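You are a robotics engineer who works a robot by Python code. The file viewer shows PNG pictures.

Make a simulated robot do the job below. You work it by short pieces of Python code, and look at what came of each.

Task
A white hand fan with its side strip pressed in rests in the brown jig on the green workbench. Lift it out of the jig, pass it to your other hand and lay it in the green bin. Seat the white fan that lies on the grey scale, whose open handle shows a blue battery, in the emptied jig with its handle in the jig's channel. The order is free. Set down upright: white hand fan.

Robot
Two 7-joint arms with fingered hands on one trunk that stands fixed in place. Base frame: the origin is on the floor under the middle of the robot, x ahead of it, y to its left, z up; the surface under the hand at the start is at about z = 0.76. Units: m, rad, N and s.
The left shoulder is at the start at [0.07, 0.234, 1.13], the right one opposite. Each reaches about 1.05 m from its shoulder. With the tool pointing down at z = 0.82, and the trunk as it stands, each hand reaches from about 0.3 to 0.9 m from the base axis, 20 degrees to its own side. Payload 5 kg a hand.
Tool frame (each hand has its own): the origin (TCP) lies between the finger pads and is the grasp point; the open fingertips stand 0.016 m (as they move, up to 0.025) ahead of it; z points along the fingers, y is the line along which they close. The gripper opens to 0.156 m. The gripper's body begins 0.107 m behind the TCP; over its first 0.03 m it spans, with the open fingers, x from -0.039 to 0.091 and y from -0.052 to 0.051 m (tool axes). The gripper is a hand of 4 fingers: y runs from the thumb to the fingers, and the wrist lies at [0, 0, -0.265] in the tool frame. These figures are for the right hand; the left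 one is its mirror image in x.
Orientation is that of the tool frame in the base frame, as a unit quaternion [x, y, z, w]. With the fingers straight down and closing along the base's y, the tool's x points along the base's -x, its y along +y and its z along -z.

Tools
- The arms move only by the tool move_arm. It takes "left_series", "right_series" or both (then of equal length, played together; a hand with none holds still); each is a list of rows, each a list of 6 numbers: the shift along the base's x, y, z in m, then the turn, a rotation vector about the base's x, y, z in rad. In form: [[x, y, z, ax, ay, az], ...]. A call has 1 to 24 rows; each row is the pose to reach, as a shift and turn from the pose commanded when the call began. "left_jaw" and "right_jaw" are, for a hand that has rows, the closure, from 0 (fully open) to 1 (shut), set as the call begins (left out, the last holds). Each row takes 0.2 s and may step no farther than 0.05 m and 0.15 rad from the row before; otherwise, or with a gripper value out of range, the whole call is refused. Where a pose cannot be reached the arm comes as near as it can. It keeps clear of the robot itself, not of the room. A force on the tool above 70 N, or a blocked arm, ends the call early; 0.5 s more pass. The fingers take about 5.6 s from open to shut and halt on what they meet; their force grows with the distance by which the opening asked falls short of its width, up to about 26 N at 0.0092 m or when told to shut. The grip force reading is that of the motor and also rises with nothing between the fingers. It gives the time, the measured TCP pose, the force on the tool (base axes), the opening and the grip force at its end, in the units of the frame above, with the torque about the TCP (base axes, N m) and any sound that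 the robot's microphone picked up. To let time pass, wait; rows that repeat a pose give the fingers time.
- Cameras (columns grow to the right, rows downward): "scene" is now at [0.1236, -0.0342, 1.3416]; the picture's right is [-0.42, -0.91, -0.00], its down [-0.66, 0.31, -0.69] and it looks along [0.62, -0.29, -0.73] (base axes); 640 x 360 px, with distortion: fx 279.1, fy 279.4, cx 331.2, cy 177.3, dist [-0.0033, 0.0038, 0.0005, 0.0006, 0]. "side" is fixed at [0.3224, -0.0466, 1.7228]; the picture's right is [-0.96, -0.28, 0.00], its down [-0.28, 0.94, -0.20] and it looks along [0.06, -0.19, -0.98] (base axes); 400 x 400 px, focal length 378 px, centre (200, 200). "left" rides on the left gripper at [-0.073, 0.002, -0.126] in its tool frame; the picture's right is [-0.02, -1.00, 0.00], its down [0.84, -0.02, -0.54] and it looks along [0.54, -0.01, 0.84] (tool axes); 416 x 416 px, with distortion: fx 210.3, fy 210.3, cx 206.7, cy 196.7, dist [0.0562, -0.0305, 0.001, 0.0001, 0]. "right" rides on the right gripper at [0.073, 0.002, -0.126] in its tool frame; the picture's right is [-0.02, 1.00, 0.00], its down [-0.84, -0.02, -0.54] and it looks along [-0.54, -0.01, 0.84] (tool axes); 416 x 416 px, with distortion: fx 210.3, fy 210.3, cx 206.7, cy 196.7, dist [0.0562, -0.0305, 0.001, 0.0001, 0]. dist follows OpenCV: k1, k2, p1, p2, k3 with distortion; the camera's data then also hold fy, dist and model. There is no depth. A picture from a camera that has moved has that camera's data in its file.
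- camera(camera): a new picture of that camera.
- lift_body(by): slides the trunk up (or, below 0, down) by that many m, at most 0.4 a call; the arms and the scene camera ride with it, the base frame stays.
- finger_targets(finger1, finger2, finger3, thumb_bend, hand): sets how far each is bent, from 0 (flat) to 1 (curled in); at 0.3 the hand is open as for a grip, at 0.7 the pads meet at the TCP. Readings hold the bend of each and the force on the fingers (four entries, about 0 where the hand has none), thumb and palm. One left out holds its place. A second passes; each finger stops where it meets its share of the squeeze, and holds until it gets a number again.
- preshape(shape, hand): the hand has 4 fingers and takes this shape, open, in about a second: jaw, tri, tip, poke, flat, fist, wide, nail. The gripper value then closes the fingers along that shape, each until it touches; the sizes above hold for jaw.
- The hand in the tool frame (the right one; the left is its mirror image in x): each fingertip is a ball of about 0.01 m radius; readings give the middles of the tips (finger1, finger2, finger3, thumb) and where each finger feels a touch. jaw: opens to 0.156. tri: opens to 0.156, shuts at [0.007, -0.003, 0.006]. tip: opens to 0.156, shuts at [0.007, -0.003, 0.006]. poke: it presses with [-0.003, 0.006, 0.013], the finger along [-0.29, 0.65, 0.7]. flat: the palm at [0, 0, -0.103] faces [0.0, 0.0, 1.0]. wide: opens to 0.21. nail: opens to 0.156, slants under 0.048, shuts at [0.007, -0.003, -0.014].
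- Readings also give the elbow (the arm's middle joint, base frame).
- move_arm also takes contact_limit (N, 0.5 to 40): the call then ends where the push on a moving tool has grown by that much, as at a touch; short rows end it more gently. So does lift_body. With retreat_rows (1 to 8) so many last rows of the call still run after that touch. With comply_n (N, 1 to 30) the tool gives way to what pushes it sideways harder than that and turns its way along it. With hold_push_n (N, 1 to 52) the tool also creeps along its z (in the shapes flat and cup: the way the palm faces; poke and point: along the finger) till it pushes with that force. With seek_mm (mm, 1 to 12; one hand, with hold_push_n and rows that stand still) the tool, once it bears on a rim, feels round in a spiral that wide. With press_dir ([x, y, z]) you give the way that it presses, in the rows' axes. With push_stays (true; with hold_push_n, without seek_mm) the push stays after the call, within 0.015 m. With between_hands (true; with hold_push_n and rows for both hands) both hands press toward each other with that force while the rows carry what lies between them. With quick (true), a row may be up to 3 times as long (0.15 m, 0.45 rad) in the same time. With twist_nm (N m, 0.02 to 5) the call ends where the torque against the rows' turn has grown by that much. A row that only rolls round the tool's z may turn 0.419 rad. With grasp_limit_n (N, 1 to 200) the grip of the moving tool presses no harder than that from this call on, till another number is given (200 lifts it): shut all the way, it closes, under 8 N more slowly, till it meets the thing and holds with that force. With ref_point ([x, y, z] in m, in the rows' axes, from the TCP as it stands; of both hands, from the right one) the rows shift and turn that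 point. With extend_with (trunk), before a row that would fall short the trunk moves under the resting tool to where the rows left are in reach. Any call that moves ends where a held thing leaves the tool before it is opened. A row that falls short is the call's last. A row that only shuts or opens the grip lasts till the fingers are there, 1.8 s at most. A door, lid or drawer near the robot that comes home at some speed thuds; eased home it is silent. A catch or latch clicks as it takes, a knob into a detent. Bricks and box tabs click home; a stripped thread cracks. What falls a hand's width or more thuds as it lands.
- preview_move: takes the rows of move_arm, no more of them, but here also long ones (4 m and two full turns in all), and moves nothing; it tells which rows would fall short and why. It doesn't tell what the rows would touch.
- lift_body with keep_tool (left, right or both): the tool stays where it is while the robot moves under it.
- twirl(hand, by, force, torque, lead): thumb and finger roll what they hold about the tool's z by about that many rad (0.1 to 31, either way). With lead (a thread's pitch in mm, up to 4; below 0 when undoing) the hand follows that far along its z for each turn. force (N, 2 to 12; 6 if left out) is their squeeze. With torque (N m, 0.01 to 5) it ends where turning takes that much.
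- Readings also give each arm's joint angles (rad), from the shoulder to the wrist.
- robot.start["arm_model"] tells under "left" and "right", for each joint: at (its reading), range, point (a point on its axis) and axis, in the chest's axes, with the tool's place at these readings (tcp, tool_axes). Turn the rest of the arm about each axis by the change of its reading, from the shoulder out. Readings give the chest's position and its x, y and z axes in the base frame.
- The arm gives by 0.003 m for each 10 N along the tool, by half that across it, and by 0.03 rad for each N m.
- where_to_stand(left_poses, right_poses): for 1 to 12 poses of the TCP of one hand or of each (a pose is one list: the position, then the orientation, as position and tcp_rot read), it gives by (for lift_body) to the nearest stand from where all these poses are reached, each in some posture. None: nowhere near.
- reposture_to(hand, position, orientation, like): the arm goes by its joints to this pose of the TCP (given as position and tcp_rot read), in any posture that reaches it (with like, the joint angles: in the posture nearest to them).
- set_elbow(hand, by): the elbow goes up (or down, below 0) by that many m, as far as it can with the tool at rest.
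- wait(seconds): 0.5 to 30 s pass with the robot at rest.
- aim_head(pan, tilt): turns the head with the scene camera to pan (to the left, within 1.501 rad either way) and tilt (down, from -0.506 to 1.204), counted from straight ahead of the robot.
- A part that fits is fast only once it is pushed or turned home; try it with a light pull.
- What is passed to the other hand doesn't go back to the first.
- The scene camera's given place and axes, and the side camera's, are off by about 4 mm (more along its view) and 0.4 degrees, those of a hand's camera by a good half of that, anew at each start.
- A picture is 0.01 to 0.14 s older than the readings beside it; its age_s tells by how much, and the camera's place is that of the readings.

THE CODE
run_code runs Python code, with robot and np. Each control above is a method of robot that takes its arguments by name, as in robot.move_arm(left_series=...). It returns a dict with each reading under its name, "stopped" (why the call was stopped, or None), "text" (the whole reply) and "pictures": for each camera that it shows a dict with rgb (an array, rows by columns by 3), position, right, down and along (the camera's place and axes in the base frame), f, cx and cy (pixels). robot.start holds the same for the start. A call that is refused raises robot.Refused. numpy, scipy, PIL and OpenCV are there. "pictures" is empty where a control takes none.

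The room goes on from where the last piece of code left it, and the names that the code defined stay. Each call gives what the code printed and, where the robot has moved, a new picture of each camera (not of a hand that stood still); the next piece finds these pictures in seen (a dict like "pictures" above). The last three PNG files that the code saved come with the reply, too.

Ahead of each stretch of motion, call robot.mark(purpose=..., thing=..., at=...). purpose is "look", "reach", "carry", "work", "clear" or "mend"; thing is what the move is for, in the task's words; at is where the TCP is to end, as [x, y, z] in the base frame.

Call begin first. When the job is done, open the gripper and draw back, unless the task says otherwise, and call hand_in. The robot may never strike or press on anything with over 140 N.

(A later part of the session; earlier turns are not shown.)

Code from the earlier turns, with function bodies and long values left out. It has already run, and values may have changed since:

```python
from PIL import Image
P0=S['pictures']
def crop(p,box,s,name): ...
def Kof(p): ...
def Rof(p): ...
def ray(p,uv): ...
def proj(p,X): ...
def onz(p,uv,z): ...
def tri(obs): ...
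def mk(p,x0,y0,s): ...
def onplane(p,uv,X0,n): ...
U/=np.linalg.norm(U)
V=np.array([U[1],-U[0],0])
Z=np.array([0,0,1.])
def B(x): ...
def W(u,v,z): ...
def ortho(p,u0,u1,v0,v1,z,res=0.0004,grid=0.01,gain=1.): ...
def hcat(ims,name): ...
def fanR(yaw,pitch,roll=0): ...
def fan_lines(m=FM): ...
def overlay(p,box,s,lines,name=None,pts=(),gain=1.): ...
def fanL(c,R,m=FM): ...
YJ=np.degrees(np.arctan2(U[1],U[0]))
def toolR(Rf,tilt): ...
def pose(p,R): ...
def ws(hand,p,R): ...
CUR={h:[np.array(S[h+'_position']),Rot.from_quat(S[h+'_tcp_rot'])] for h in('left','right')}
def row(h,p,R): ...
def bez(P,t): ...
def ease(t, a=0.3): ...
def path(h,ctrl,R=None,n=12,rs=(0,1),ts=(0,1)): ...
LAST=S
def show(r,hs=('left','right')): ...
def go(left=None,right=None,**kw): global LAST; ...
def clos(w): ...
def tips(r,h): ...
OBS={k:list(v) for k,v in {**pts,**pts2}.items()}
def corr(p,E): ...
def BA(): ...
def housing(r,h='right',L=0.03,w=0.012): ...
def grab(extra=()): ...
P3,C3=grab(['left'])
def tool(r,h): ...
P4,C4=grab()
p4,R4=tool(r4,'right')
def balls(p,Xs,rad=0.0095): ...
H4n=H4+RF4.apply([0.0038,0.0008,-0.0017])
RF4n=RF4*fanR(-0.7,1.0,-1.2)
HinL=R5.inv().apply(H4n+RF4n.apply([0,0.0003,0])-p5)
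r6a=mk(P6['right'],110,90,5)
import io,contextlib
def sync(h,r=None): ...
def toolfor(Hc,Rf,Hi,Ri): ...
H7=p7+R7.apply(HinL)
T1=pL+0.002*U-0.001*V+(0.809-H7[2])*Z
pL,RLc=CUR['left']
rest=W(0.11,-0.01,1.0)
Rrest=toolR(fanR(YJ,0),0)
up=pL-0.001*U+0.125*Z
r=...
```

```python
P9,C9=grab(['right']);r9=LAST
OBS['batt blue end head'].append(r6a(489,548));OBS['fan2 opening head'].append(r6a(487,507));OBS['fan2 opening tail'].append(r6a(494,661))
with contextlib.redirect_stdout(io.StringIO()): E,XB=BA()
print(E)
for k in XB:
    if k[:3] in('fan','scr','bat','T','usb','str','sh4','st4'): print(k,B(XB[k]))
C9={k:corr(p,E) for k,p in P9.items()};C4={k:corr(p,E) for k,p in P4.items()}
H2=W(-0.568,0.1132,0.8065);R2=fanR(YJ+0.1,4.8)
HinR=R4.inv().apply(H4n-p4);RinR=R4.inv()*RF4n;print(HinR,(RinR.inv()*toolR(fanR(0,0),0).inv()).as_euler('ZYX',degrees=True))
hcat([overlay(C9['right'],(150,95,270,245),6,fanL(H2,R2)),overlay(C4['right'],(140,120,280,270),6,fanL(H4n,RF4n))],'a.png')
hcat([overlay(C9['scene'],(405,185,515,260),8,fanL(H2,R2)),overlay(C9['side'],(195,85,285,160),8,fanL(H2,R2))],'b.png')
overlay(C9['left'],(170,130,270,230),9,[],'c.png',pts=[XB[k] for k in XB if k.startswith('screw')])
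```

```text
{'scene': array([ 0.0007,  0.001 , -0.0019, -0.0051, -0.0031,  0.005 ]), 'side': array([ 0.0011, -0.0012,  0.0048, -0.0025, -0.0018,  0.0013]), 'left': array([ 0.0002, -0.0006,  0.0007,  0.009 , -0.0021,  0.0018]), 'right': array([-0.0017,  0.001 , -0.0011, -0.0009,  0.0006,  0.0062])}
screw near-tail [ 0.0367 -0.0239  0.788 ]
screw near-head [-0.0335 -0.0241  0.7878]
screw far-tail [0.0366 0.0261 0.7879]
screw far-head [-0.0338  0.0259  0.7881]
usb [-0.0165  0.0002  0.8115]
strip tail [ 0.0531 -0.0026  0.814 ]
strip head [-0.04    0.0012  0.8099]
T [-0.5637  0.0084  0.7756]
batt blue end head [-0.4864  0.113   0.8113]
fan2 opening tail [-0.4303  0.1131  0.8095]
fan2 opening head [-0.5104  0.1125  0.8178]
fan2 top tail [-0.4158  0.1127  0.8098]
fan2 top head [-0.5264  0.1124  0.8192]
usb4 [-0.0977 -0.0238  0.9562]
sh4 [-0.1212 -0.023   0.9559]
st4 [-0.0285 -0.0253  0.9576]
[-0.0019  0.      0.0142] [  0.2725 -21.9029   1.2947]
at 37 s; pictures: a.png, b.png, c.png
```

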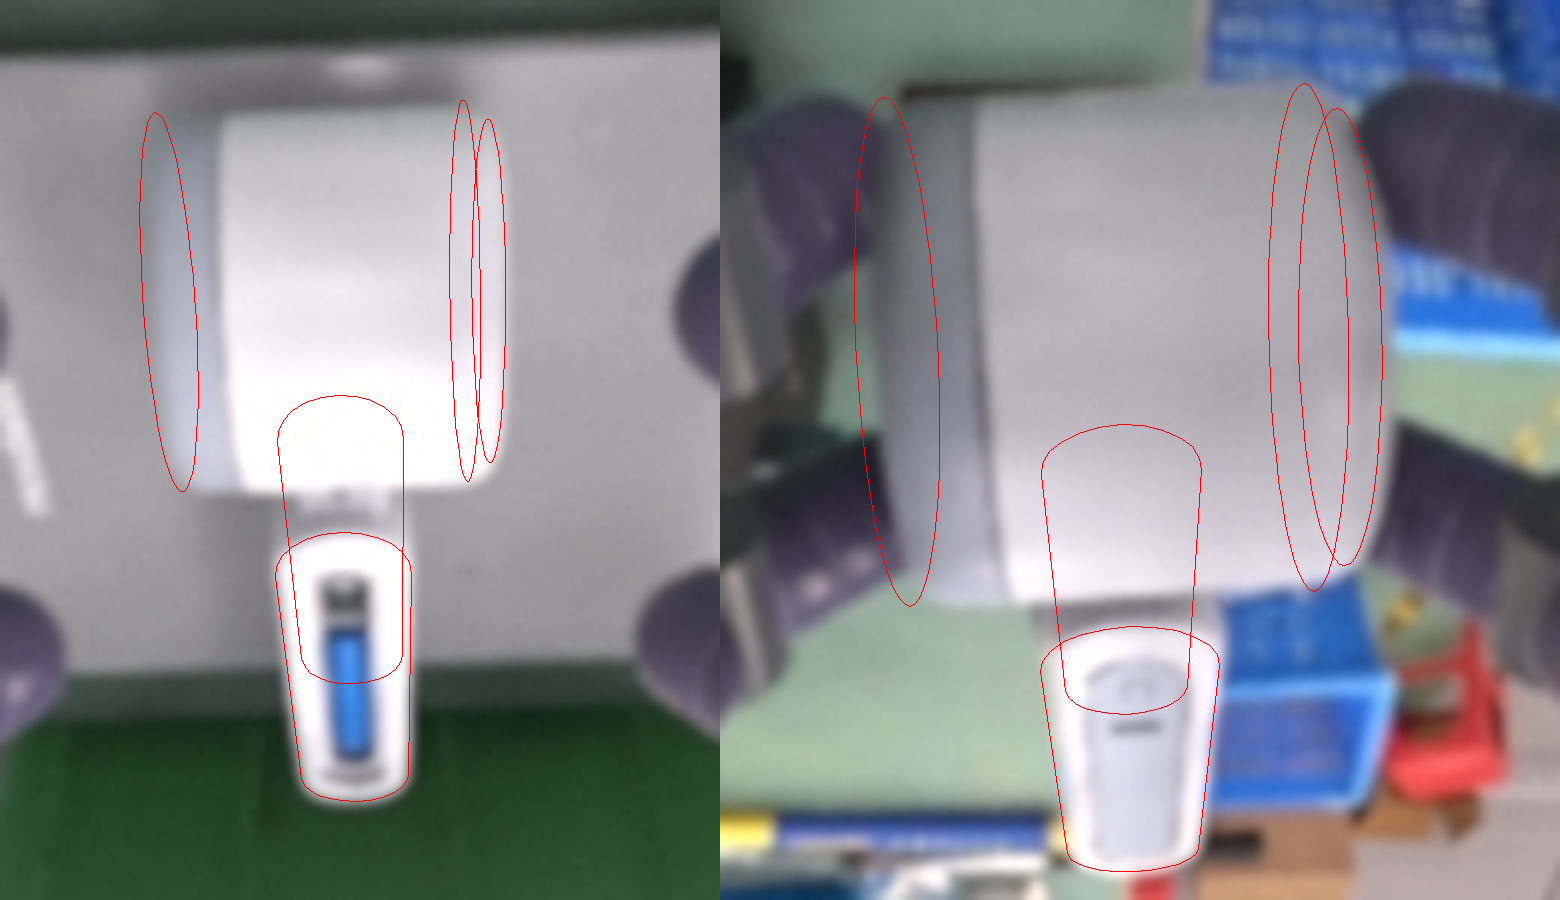

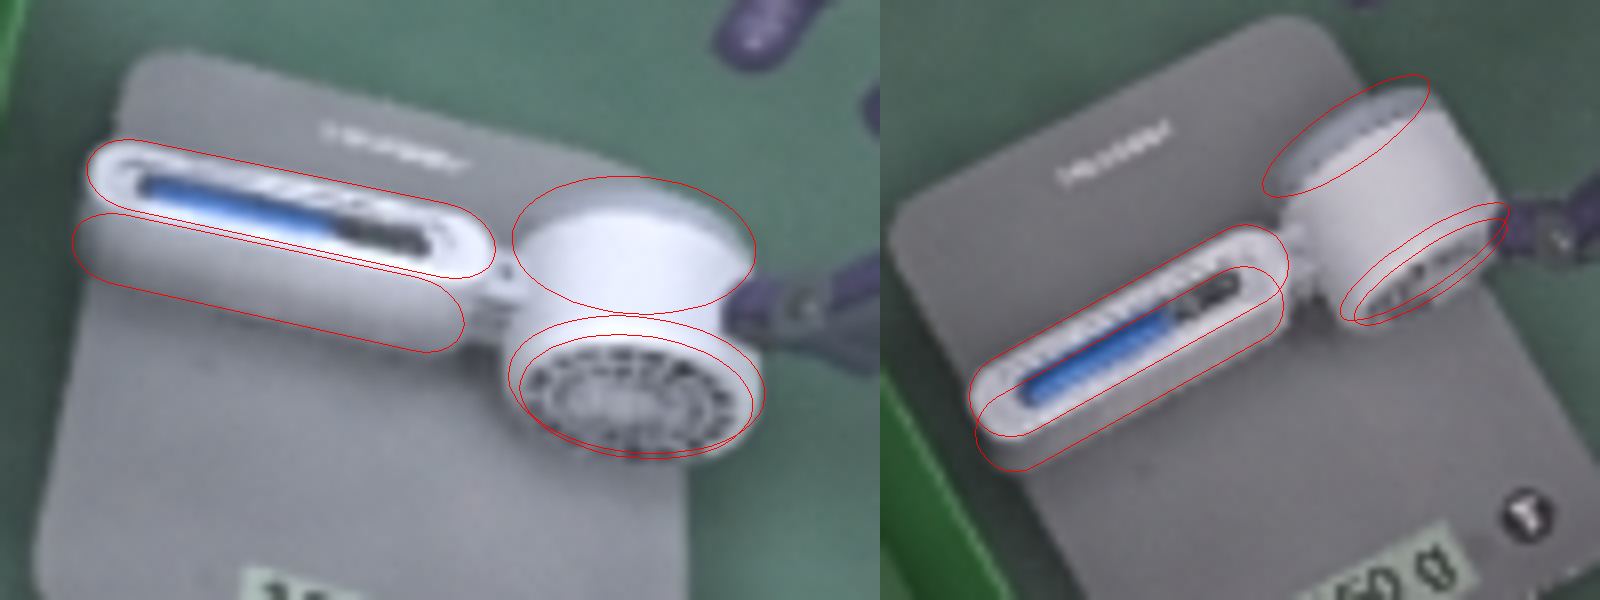

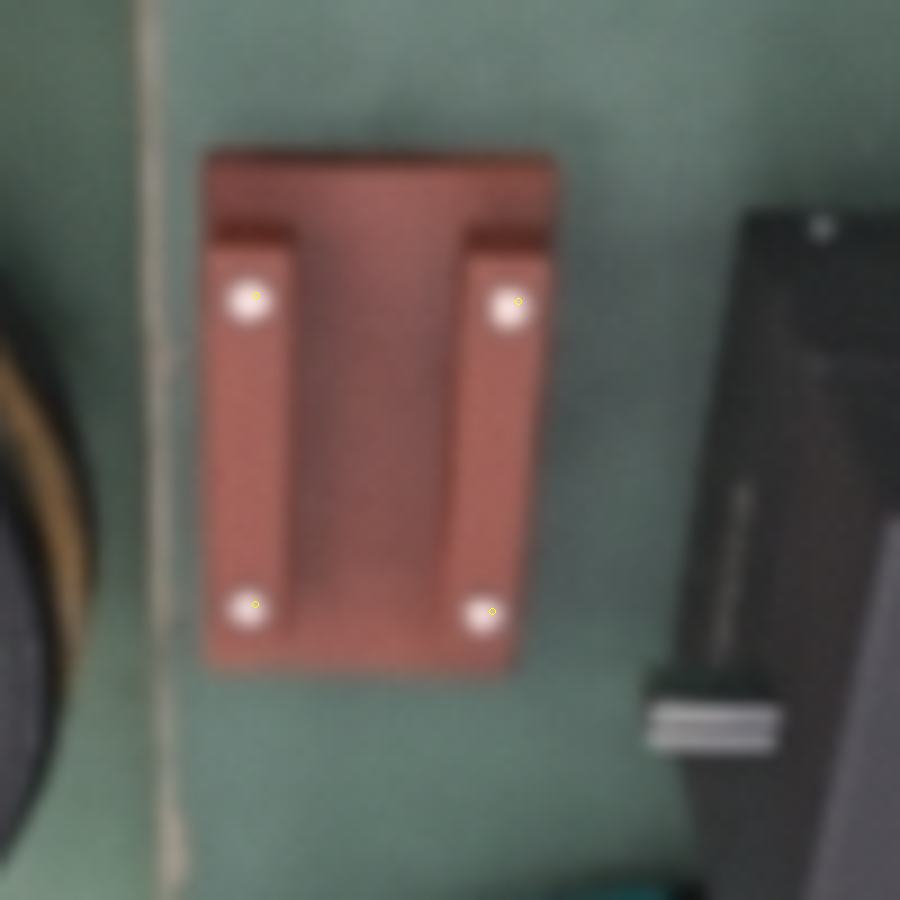

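```python
H2=W(-0.5675,0.1135,0.8055);R2=fanR(YJ+0.1,4.8)
Rg2=toolR(R2,21.5);zt2=Rg2.apply([0,0,1]);G2=H2-Rg2.apply([-0.001,0,0.0135])
sync('right')
robot.mark(purpose='reach',thing='white fan on the grey scale',at=list(map(float,G2)))
r=go(right=path('right',[G2-0.035*zt2,G2],Rg2,n=7,rs=(0,0.6)),right_jaw=clos(0.068));print(B(G2))
PA=dict(r['pictures']) if r['pictures'] else {}
pr=dict(PA['right'] if 'right' in PA else robot.camera(camera='right')['pictures']['right'],name='right')
hcat([overlay(corr(pr,E),(120,120,290,280),5,fanL(H2,R2)),overlay(C4['right'],(120,120,290,280),5,fanL(H4n,RF4n))],'a.png')
```

```text
t 39.0 stopped: None {}
right bench [-0.5715  0.1124  0.8178] {'position': [0.294, -0.4949, 0.8178], 'tcp_rot': [-0.381, 0.913, 0.058, 0.135], 'wrist_force': [-0.5, 0.7, -0.5], 'ft_torque': [0.02, -0.01, 0.0], 'width': 0.0674, 'grasp_force': 0.0, 'bend': [0.53, 0.53, 0.53, 0.53], 'finger forces': [0.0, 0.0, 0.0, 0.0, 0.0, 0.0], 'fingertips': [[0.0224, 0.0432, 0.007], [-0.0227, 0.0427, 0.0061], [-0.0227, -0.0436, 0.0066], [0.0225, -0.0441, 0.0061]], 'joint angles': [-0.93, 0.546, 1.175, 2.197, -1.759, 1.724, 0.487], 'elbow': [-0.1506, -0.443, 0.9499]}
[-0.5723  0.1135  0.8181]
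at 39 s; pictures: scene, right, side, a.png
```

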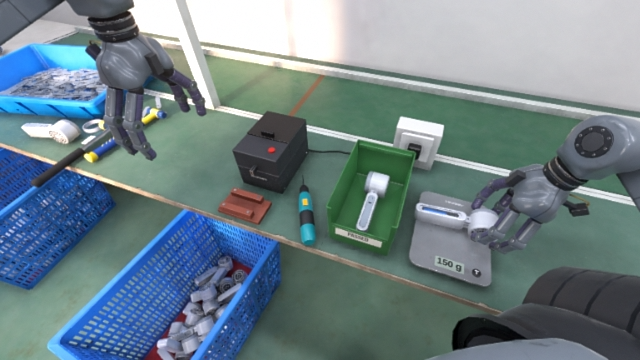

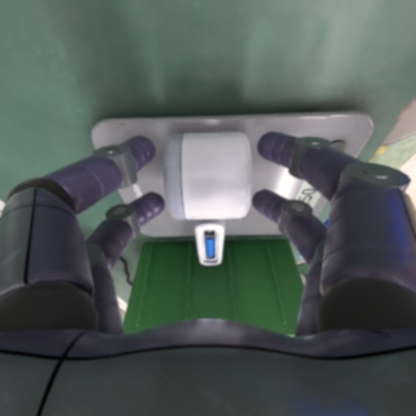

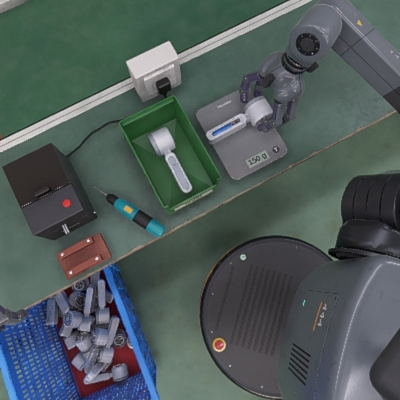

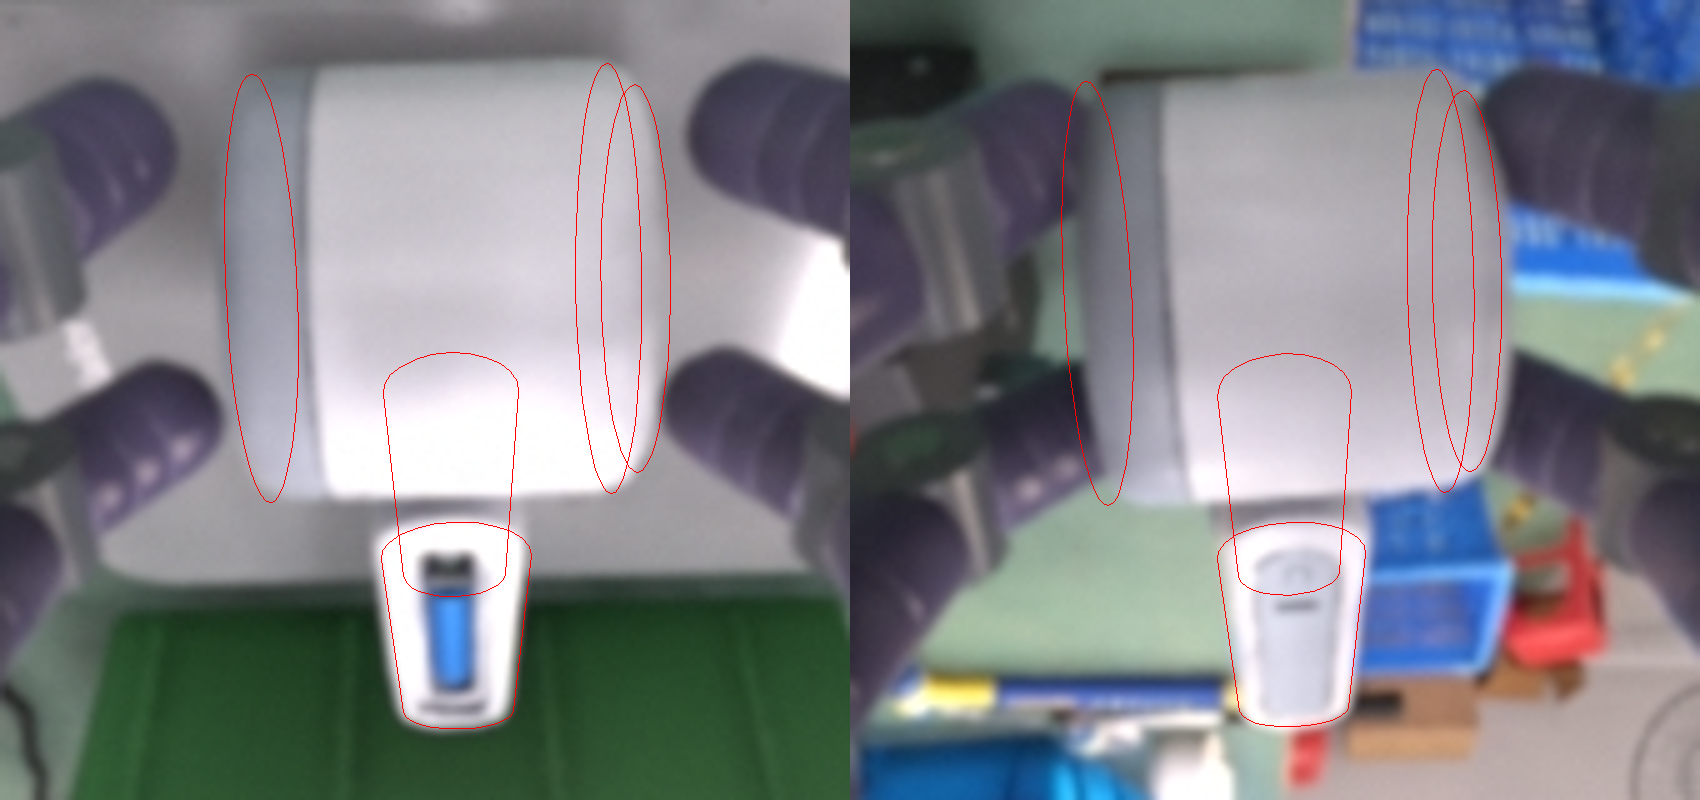

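```python
robot.mark(purpose='reach',thing='white fan on the grey scale',at=list(map(float,G2)))
r=go(right=[tuple(CUR['right'])]*2,right_jaw=1.0,grasp_limit_n=22)
pA,RA=tool(r,'right')
Hin2=RA.inv().apply(H2-pA);Hin2[1]=0;Rin2=RA.inv()*R2;print(Hin2)
sync('right')
RJ=fanR(YJ,-2.2)
Th,Rh=toolfor(W(-0.0895,0.001,0.824),RJ,Hin2,Rin2)
pl=path('right',[pA+0.2*Z-0.01*U,pA+0.2*Z,W(-0.3,0.0,0.95),Th+0.17*Z-0.02*U,Th+0.13*Z,Th],Rh,n=24,rs=(0.15,0.8))
pts_f=np.concatenate(fan_lines())
def clr(Pw,lo,hi):
    b=np.array([B(x) for x in Pw]);return np.linalg.norm(np.maximum(np.maximum(np.array(lo)-b,b-np.array(hi)),0),axis=1).min()
mins=[]
for p,R in pl:
    F=np.r_[(R*Rin2).apply(pts_f)+p+R.apply(Hin2),R.apply([[0.081,0,-0.124],[0.093,0,-0.1435],[0.03,0.04,0.016],[0.03,-0.04,0.016]])+p]
    c=(clr(F,(-0.388,-0.013,0.7),(-0.235,0.222,0.886)),clr(F,(-0.076,0.05,0.7),(0.047,0.26,0.90)),np.linalg.norm(F[:,None]-tips(r,'left')[None],axis=2).min());mins.append(min(c))
    print(B(p),np.round(c,3))
st=np.linalg.norm(np.diff([pA]+[p for p,_ in pl],axis=0),axis=1).max();print(st)
pv=robot.preview_move(right_series=[row('right',*x) for x in pl])['text'];print(pv)
ff=r['right_finger forces']
if pv.startswith('every row') and min(mins)>0.02 and st<0.05 and min(ff[0],ff[1],ff[2],ff[4])>4:
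    robot.mark(purpose='carry',thing='white fan with the blue battery',at=list(map(float,Th-0.035*Z)))
    r=go(right=pl)
```

```text
t 40.5 stopped: None {}
right bench [-0.5691  0.1133  0.8165] {'position': [0.2963, -0.4939, 0.8165], 'tcp_rot': [-0.379, 0.914, 0.057, 0.135], 'wrist_force': [-0.3, 0.1, -0.9], 'mean force': [0.08, 0.0, 0.08], 'ft_torque': [-0.04, 0.04, 0.01], 'width': 0.0485, 'grasp_force': 22.5, 'bend': [0.58, 0.58, 0.58, 0.58], 'finger forces': [20.8, 19.2, 18.6, 0.0, 21.4, 0.0], 'fingertips': [[0.022, 0.034, 0.006], [-0.0219, 0.0345, 0.0062], [-0.0215, -0.0334, 0.0063], [0.0223, -0.033, 0.0059]], 'touch': [[0.0221, 0.0271, 0.0062], [-0.0219, 0.0267, 0.006], [-0.0223, -0.0274, 0.0062], [0.0223, -0.0268, 0.0062]], 'joint angles': [-0.93, 0.545, 1.173, 2.197, -1.761, 1.723, 0.487], 'elbow': [-0.1506, -0.443, 0.9499]}
[0.0016 0.     0.011 ]
[-0.5693  0.1133  0.8194] [0.027 0.339 0.536]
[-0.5697  0.1133  0.8282] [0.027 0.339 0.533]
[-0.5703  0.1133  0.8428] [0.028 0.34  0.529]
[-0.5708  0.1131  0.8633] [0.028 0.34  0.524]
[-0.5703  0.1126  0.8897] [0.028 0.34  0.517]
[-0.5656  0.1104  0.9214] [0.026 0.335 0.506]
[-0.548   0.1038  0.954 ] [0.029 0.32  0.484]
[-0.5133  0.092   0.9738] [0.05  0.287 0.447]
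[-0.4739  0.0794  0.9815] [0.059 0.249 0.407]
[-0.4335  0.0674  0.9842] [0.063 0.21  0.366]
[-0.3929  0.0561  0.9844] [0.057 0.171 0.326]
[-0.3521  0.0455  0.9833] [0.055 0.133 0.285]
[-0.3112  0.0356  0.9813] [0.053 0.097 0.245]
[-0.2701  0.0266  0.9783] [0.05  0.067 0.206]
[-0.229   0.0184  0.9739] [0.047 0.052 0.168]
[-0.188   0.0113  0.9672] [0.055 0.049 0.132]
[-0.1481  0.0056  0.9554] [0.076 0.044 0.101]
[-0.1167  0.0023  0.9347] [0.096 0.025 0.088]
[-0.1004  0.0012  0.9072] [0.102 0.022 0.098]
[-0.0947  0.001   0.8815] [0.078 0.022 0.117]
[-0.093   0.001   0.8611] [0.059 0.022 0.134]
[-0.0925  0.001   0.8464] [0.045 0.022 0.147]
[-0.0925  0.001   0.8376] [0.037 0.022 0.156]
[-0.0925  0.001   0.8347] [0.035 0.022 0.158]
0.04216638408105457
every row is in reach
right fingertips at the last pose, as now bent (base frame): [[0.515, -0.066, 0.822], [0.544, -0.038, 0.84], [0.591, -0.085, 0.84], [0.563, -0.113, 0.822]]
t 45.6 stopped: None {}
right bench [-0.0937  0.0009  0.8352] {'position': [0.552, -0.0776, 0.8352], 'tcp_rot': [-0.374, 0.905, 0.078, 0.186], 'wrist_force': [0.2, 0.3, -0.9], 'ft_torque': [-0.04, 0.05, 0.03], 'width': 0.0485, 'grasp_force': 22.0, 'bend': [0.58, 0.58, 0.58, 0.58], 'finger forces': [20.9, 19.2, 18.5, 0.0, 21.6, 0.0], 'fingertips': [[0.022, 0.034, 0.006], [-0.0219, 0.0345, 0.0062], [-0.0215, -0.0334, 0.0063], [0.0223, -0.033, 0.0059]], 'touch': [[0.0219, 0.027, 0.0063], [-0.0222, 0.0265, 0.0059], [-0.0214, -0.0273, 0.0055], [0.0217, -0.0264, 0.0066]], 'joint angles': [-0.915, 2.297, 0.728, 2.032, -1.4, 0.716, 1.789], 'elbow': [0.2856, -0.4818, 1.2617]}
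at 46 s; pictures: scene, right, side
```

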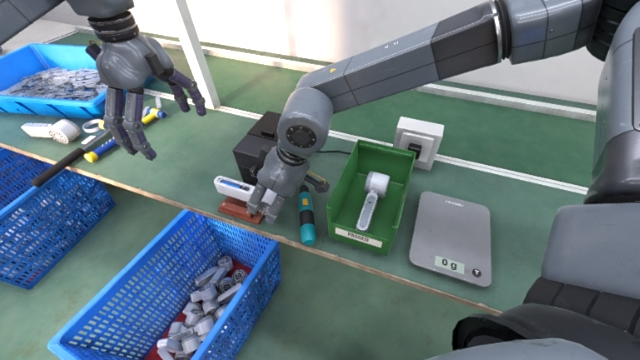

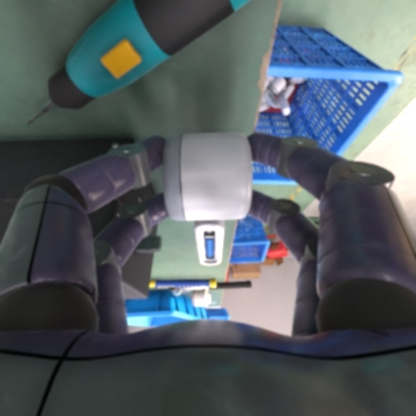

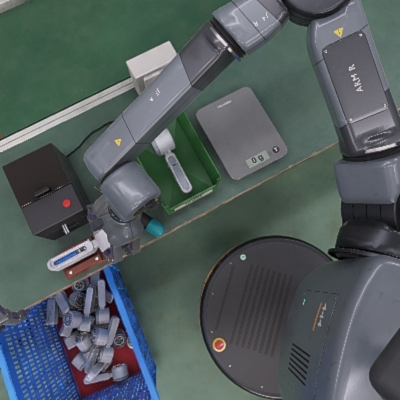

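```python
PB,CB=grab(['left']);rB=LAST
pB,RB=tool(rB,'right');HB=pB+RB.apply(Hin2);RFB=RB*Rin2
print(B(HB),RFB.as_euler('ZYX',degrees=True)-[YJ,0,0])
scr=[XB[k] for k in XB if k.startswith('screw')]
hcat([overlay(CB['left'],(165,140,260,260),9,[]),overlay(CB['left'],(165,140,260,260),9,fanL(HB,RFB),pts=scr)],'a.png')
hcat([overlay(CB['scene'],(205,160,305,235),8,fanL(HB,RFB),pts=scr),overlay(CB['side'],(40,215,130,290),8,fanL(HB,RFB),pts=scr)],'b.png')
overlay(CB['right'],(120,120,290,280),5,fanL(HB,RFB),'c.png')
```

```text
[-0.0908  0.0009  0.8245] [-0.0415 -1.6283 -0.0081]
at 46 s; pictures: a.png, b.png, c.png
```

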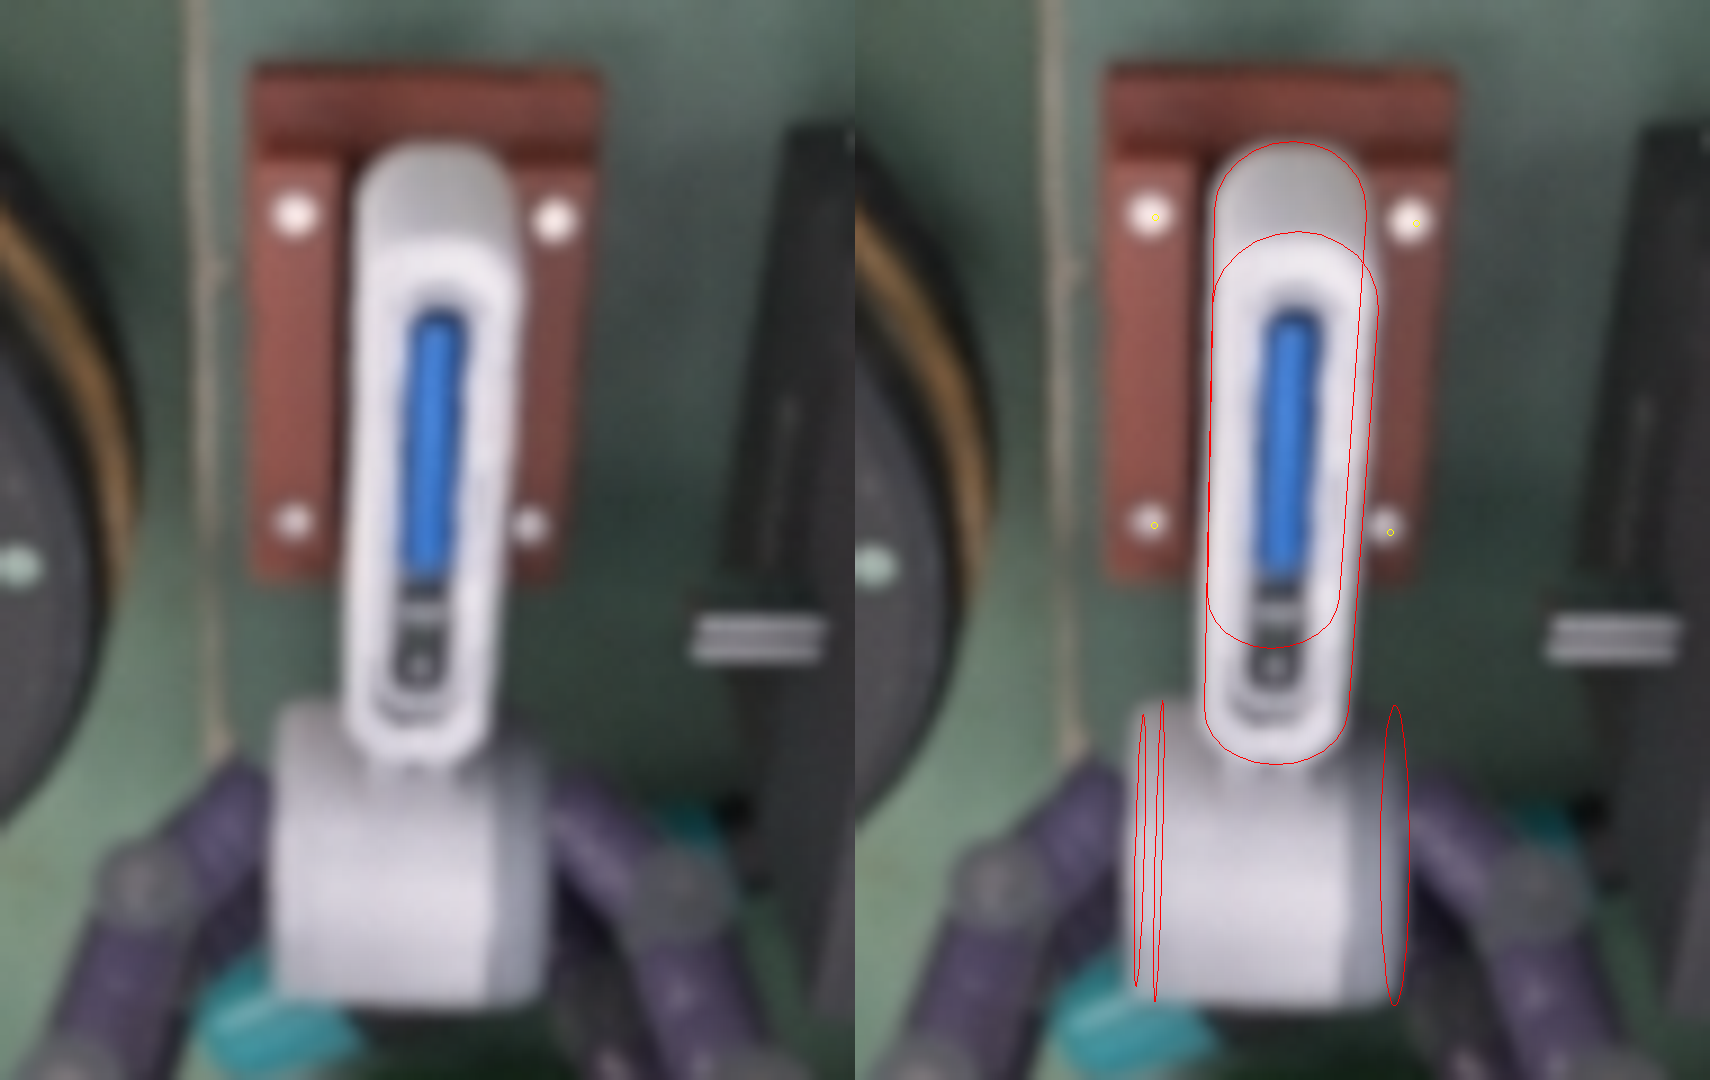

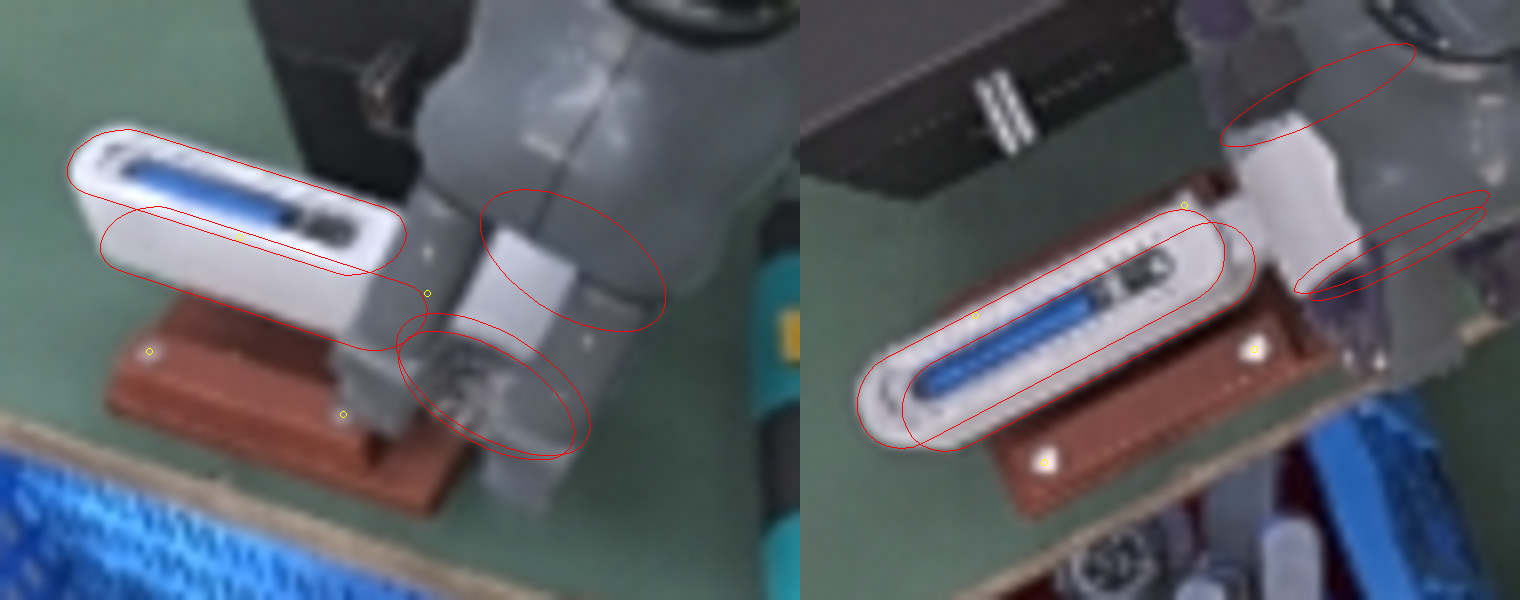

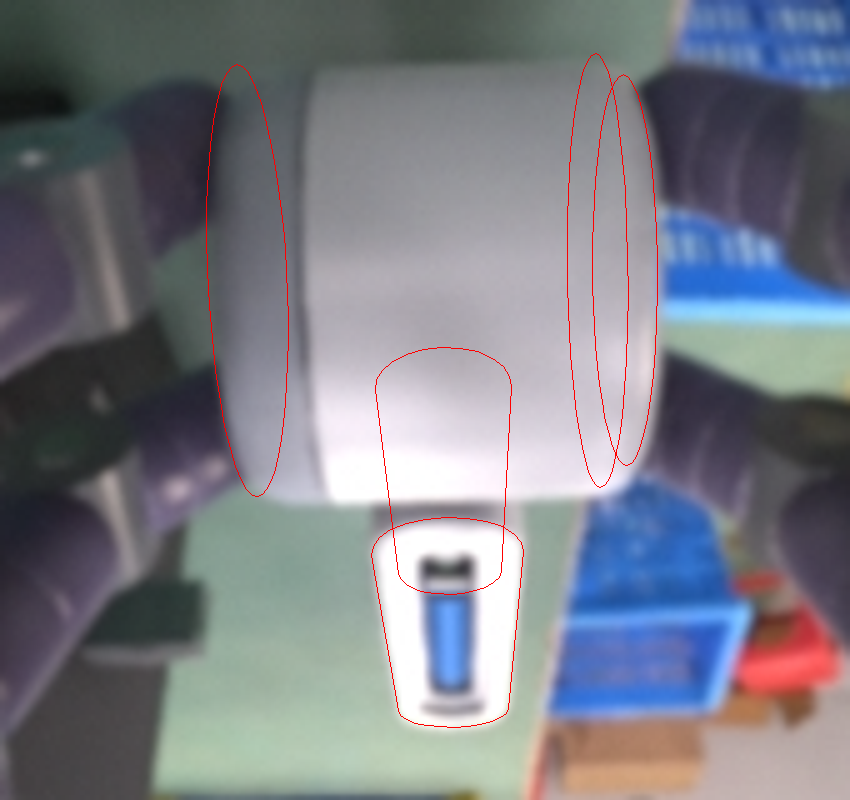

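```python
sync('right')
Ts,Rs=toolfor(W(-0.0908,0.0002,0.812),fanR(YJ,-2.1),Hin2,Rin2)
pl=path('right',[Ts],Rs,n=3)+[(Ts-0.003*i*Z,Rs) for i in range(1,7)]+[(Ts-(0.018+0.002*i)*Z,Rs) for i in range(1,8)]
robot.mark(purpose='carry',thing='white fan with the blue battery',at=list(map(float,Ts-0.023*Z)))
r=go(right=pl,contact_limit=3)
pC,RC=tool(r,'right');HC=pC+RC.apply(Hin2);RFC=RC*Rin2
print(B(HC),RFC.as_euler('ZYX',degrees=True)-[YJ,0,0])
CC={c:corr(dict(robot.camera(camera=c)['pictures'][c],name=c),E) for c in('left','scene','side')}
overlay(CC['left'],(155,135,285,255),8,fanL(HC,RFC),'a.png',pts=scr)
hcat([overlay(CC['scene'],(205,165,305,235),8,[]),overlay(P3['scene'],(205,165,305,235),8,[])],'b.png')
```

```text
t 49.2 stopped: stopped in row 15 (right hand): the force on the tool changed by as much as was asked; the commanded pose now lies on the row's line, as far along as the tool got {}
right bench [-0.0928  0.0009  0.7985] {'position': [0.5526, -0.077, 0.7985], 'tcp_rot': [-0.374, 0.903, 0.081, 0.194], 'wrist_force': [0.7, 0.3, -1.3], 'ft_torque': [-0.03, 0.05, 0.0], 'width': 0.049, 'grasp_force': 22.0, 'bend': [0.58, 0.58, 0.58, 0.58], 'finger forces': [21.3, 19.5, 18.7, 0.0, 21.8, 0.0], 'fingertips': [[0.022, 0.034, 0.006], [-0.0219, 0.0345, 0.0062], [-0.0215, -0.0334, 0.0063], [0.0223, -0.033, 0.0059]], 'touch': [[0.0216, 0.0277, 0.0063], [-0.0222, 0.0269, 0.0058], [-0.0219, -0.0271, 0.0057], [0.0223, -0.0264, 0.0063]], 'joint angles': [-0.967, 2.335, 0.689, 2.018, -1.47, 0.627, 1.838], 'elbow': [0.2947, -0.4718, 1.2573]}
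[-0.0898  0.0009  0.7878] [ 0.0387 -2.6296 -0.0613]
at 49 s; pictures: scene, right, side, a.png, b.png
```

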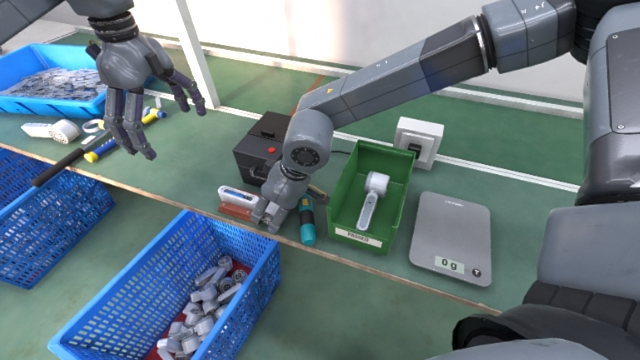

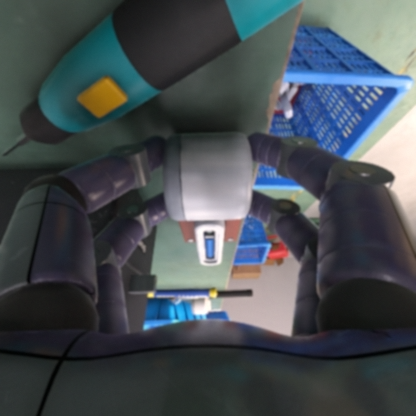

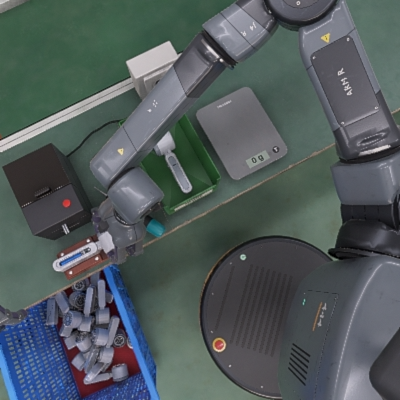

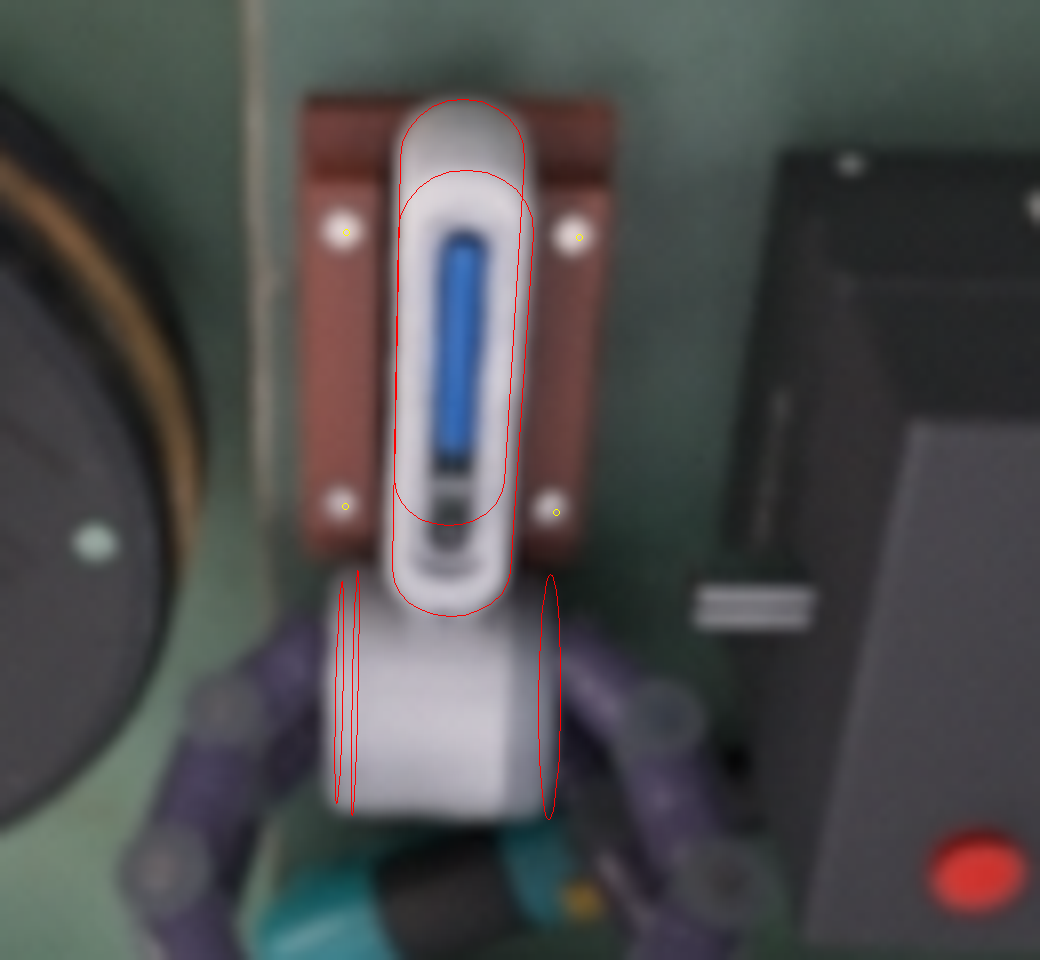

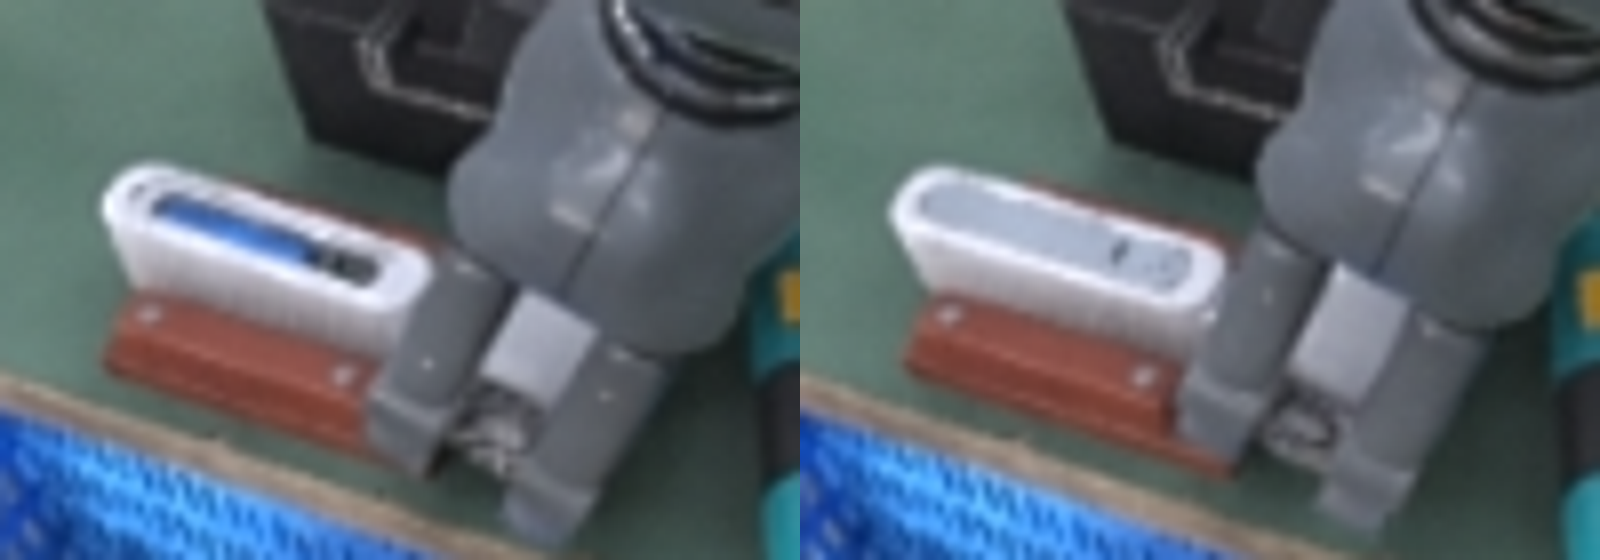

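```python
pR,RRc=CUR['right'];zt=RRc.apply([0,0,1])
end=W(-0.17,0.0,1.0)
robot.mark(purpose='clear',thing='white fan with the blue battery',at=list(map(float,end)))
r=go(right=[(pR,RRc)]*2,right_jaw=clos(0.066))
if not r['stopped'] and r['right_width']>0.061 and max(r['right_finger forces'])<1:
    r=go(right=path('right',[pR-0.09*zt,end],n=12))
```

```text
t 50.6 stopped: None {}
right bench [-0.0934  0.0009  0.7984] {'position': [0.5522, -0.0774, 0.7984], 'tcp_rot': [-0.374, 0.903, 0.081, 0.195], 'wrist_force': [-0.4, 0.1, 0.2], 'mean force': [0.02, 0.08, -0.33], 'ft_torque': [-0.01, 0.01, -0.02], 'width': 0.0657, 'grasp_force': 0.1, 'bend': [0.53, 0.53, 0.53, 0.53], 'finger forces': [0.0, 0.1, 0.1, 0.1, 0.1, 0.1], 'fingertips': [[0.0217, 0.042, 0.0053], [-0.0217, 0.0422, 0.0071], [-0.022, -0.042, 0.006], [0.0226, -0.0422, 0.0057]], 'joint angles': [-0.965, 2.334, 0.688, 2.019, -1.473, 0.623, 1.84], 'elbow': [0.2947, -0.4718, 1.2573]}
t 53.4 stopped: None {}
right bench [-0.1705 -0.0009  0.9992] {'position': [0.4966, -0.1308, 0.9992], 'tcp_rot': [-0.374, 0.903, 0.081, 0.196], 'wrist_force': [-0.3, -0.3, 0.3], 'ft_torque': [0.01, -0.04, 0.0], 'width': 0.0657, 'grasp_force': 0.1, 'bend': [0.53, 0.53, 0.53, 0.53], 'finger forces': [0.0, 0.0, 0.0, 0.0, 0.0, 0.0], 'fingertips': [[0.0217, 0.042, 0.0053], [-0.0217, 0.0422, 0.0071], [-0.022, -0.042, 0.006], [0.0226, -0.0422, 0.0057]], 'joint angles': [-0.532, 1.962, 0.754, 2.192, -1.223, 1.1, 1.644], 'elbow': [0.1697, -0.5463, 1.2518]}
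at 53 s; pictures: scene, right, side
```

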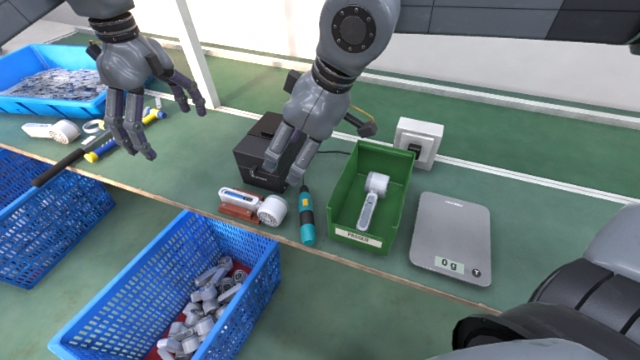

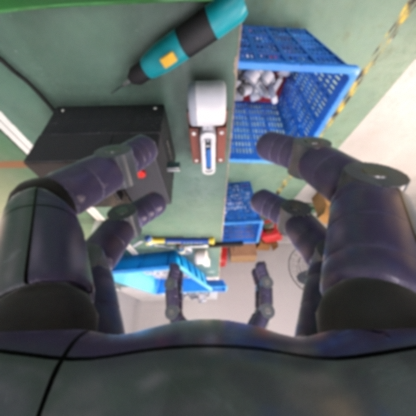

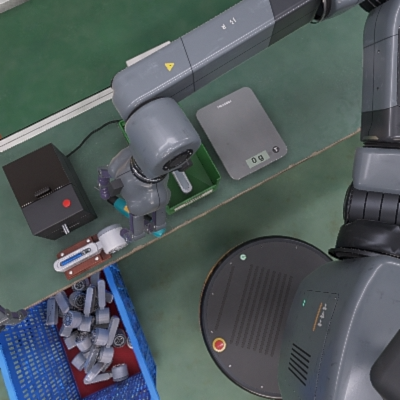

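```python
PF,CF=grab(['left'])
a=overlay(P0['scene'],(205,105,505,295),4,[]);b=overlay(PF['scene'],(205,105,505,295),4,[])
o=Image.new('RGB',(a.width,2*a.height));o.paste(a,(0,0));o.paste(b,(0,a.height));o.save('a.png')
hcat([overlay(CF['left'],(165,135,260,250),7,fanL(HC,RFC)),overlay(CF['scene'],(340,160,410,245),9,fanL(W(-0.3092,0.1665,0.7936),fanR(YJ+89.5,4.8)))],'b.png')
```

```text
at 53 s; pictures: a.png, b.png
```

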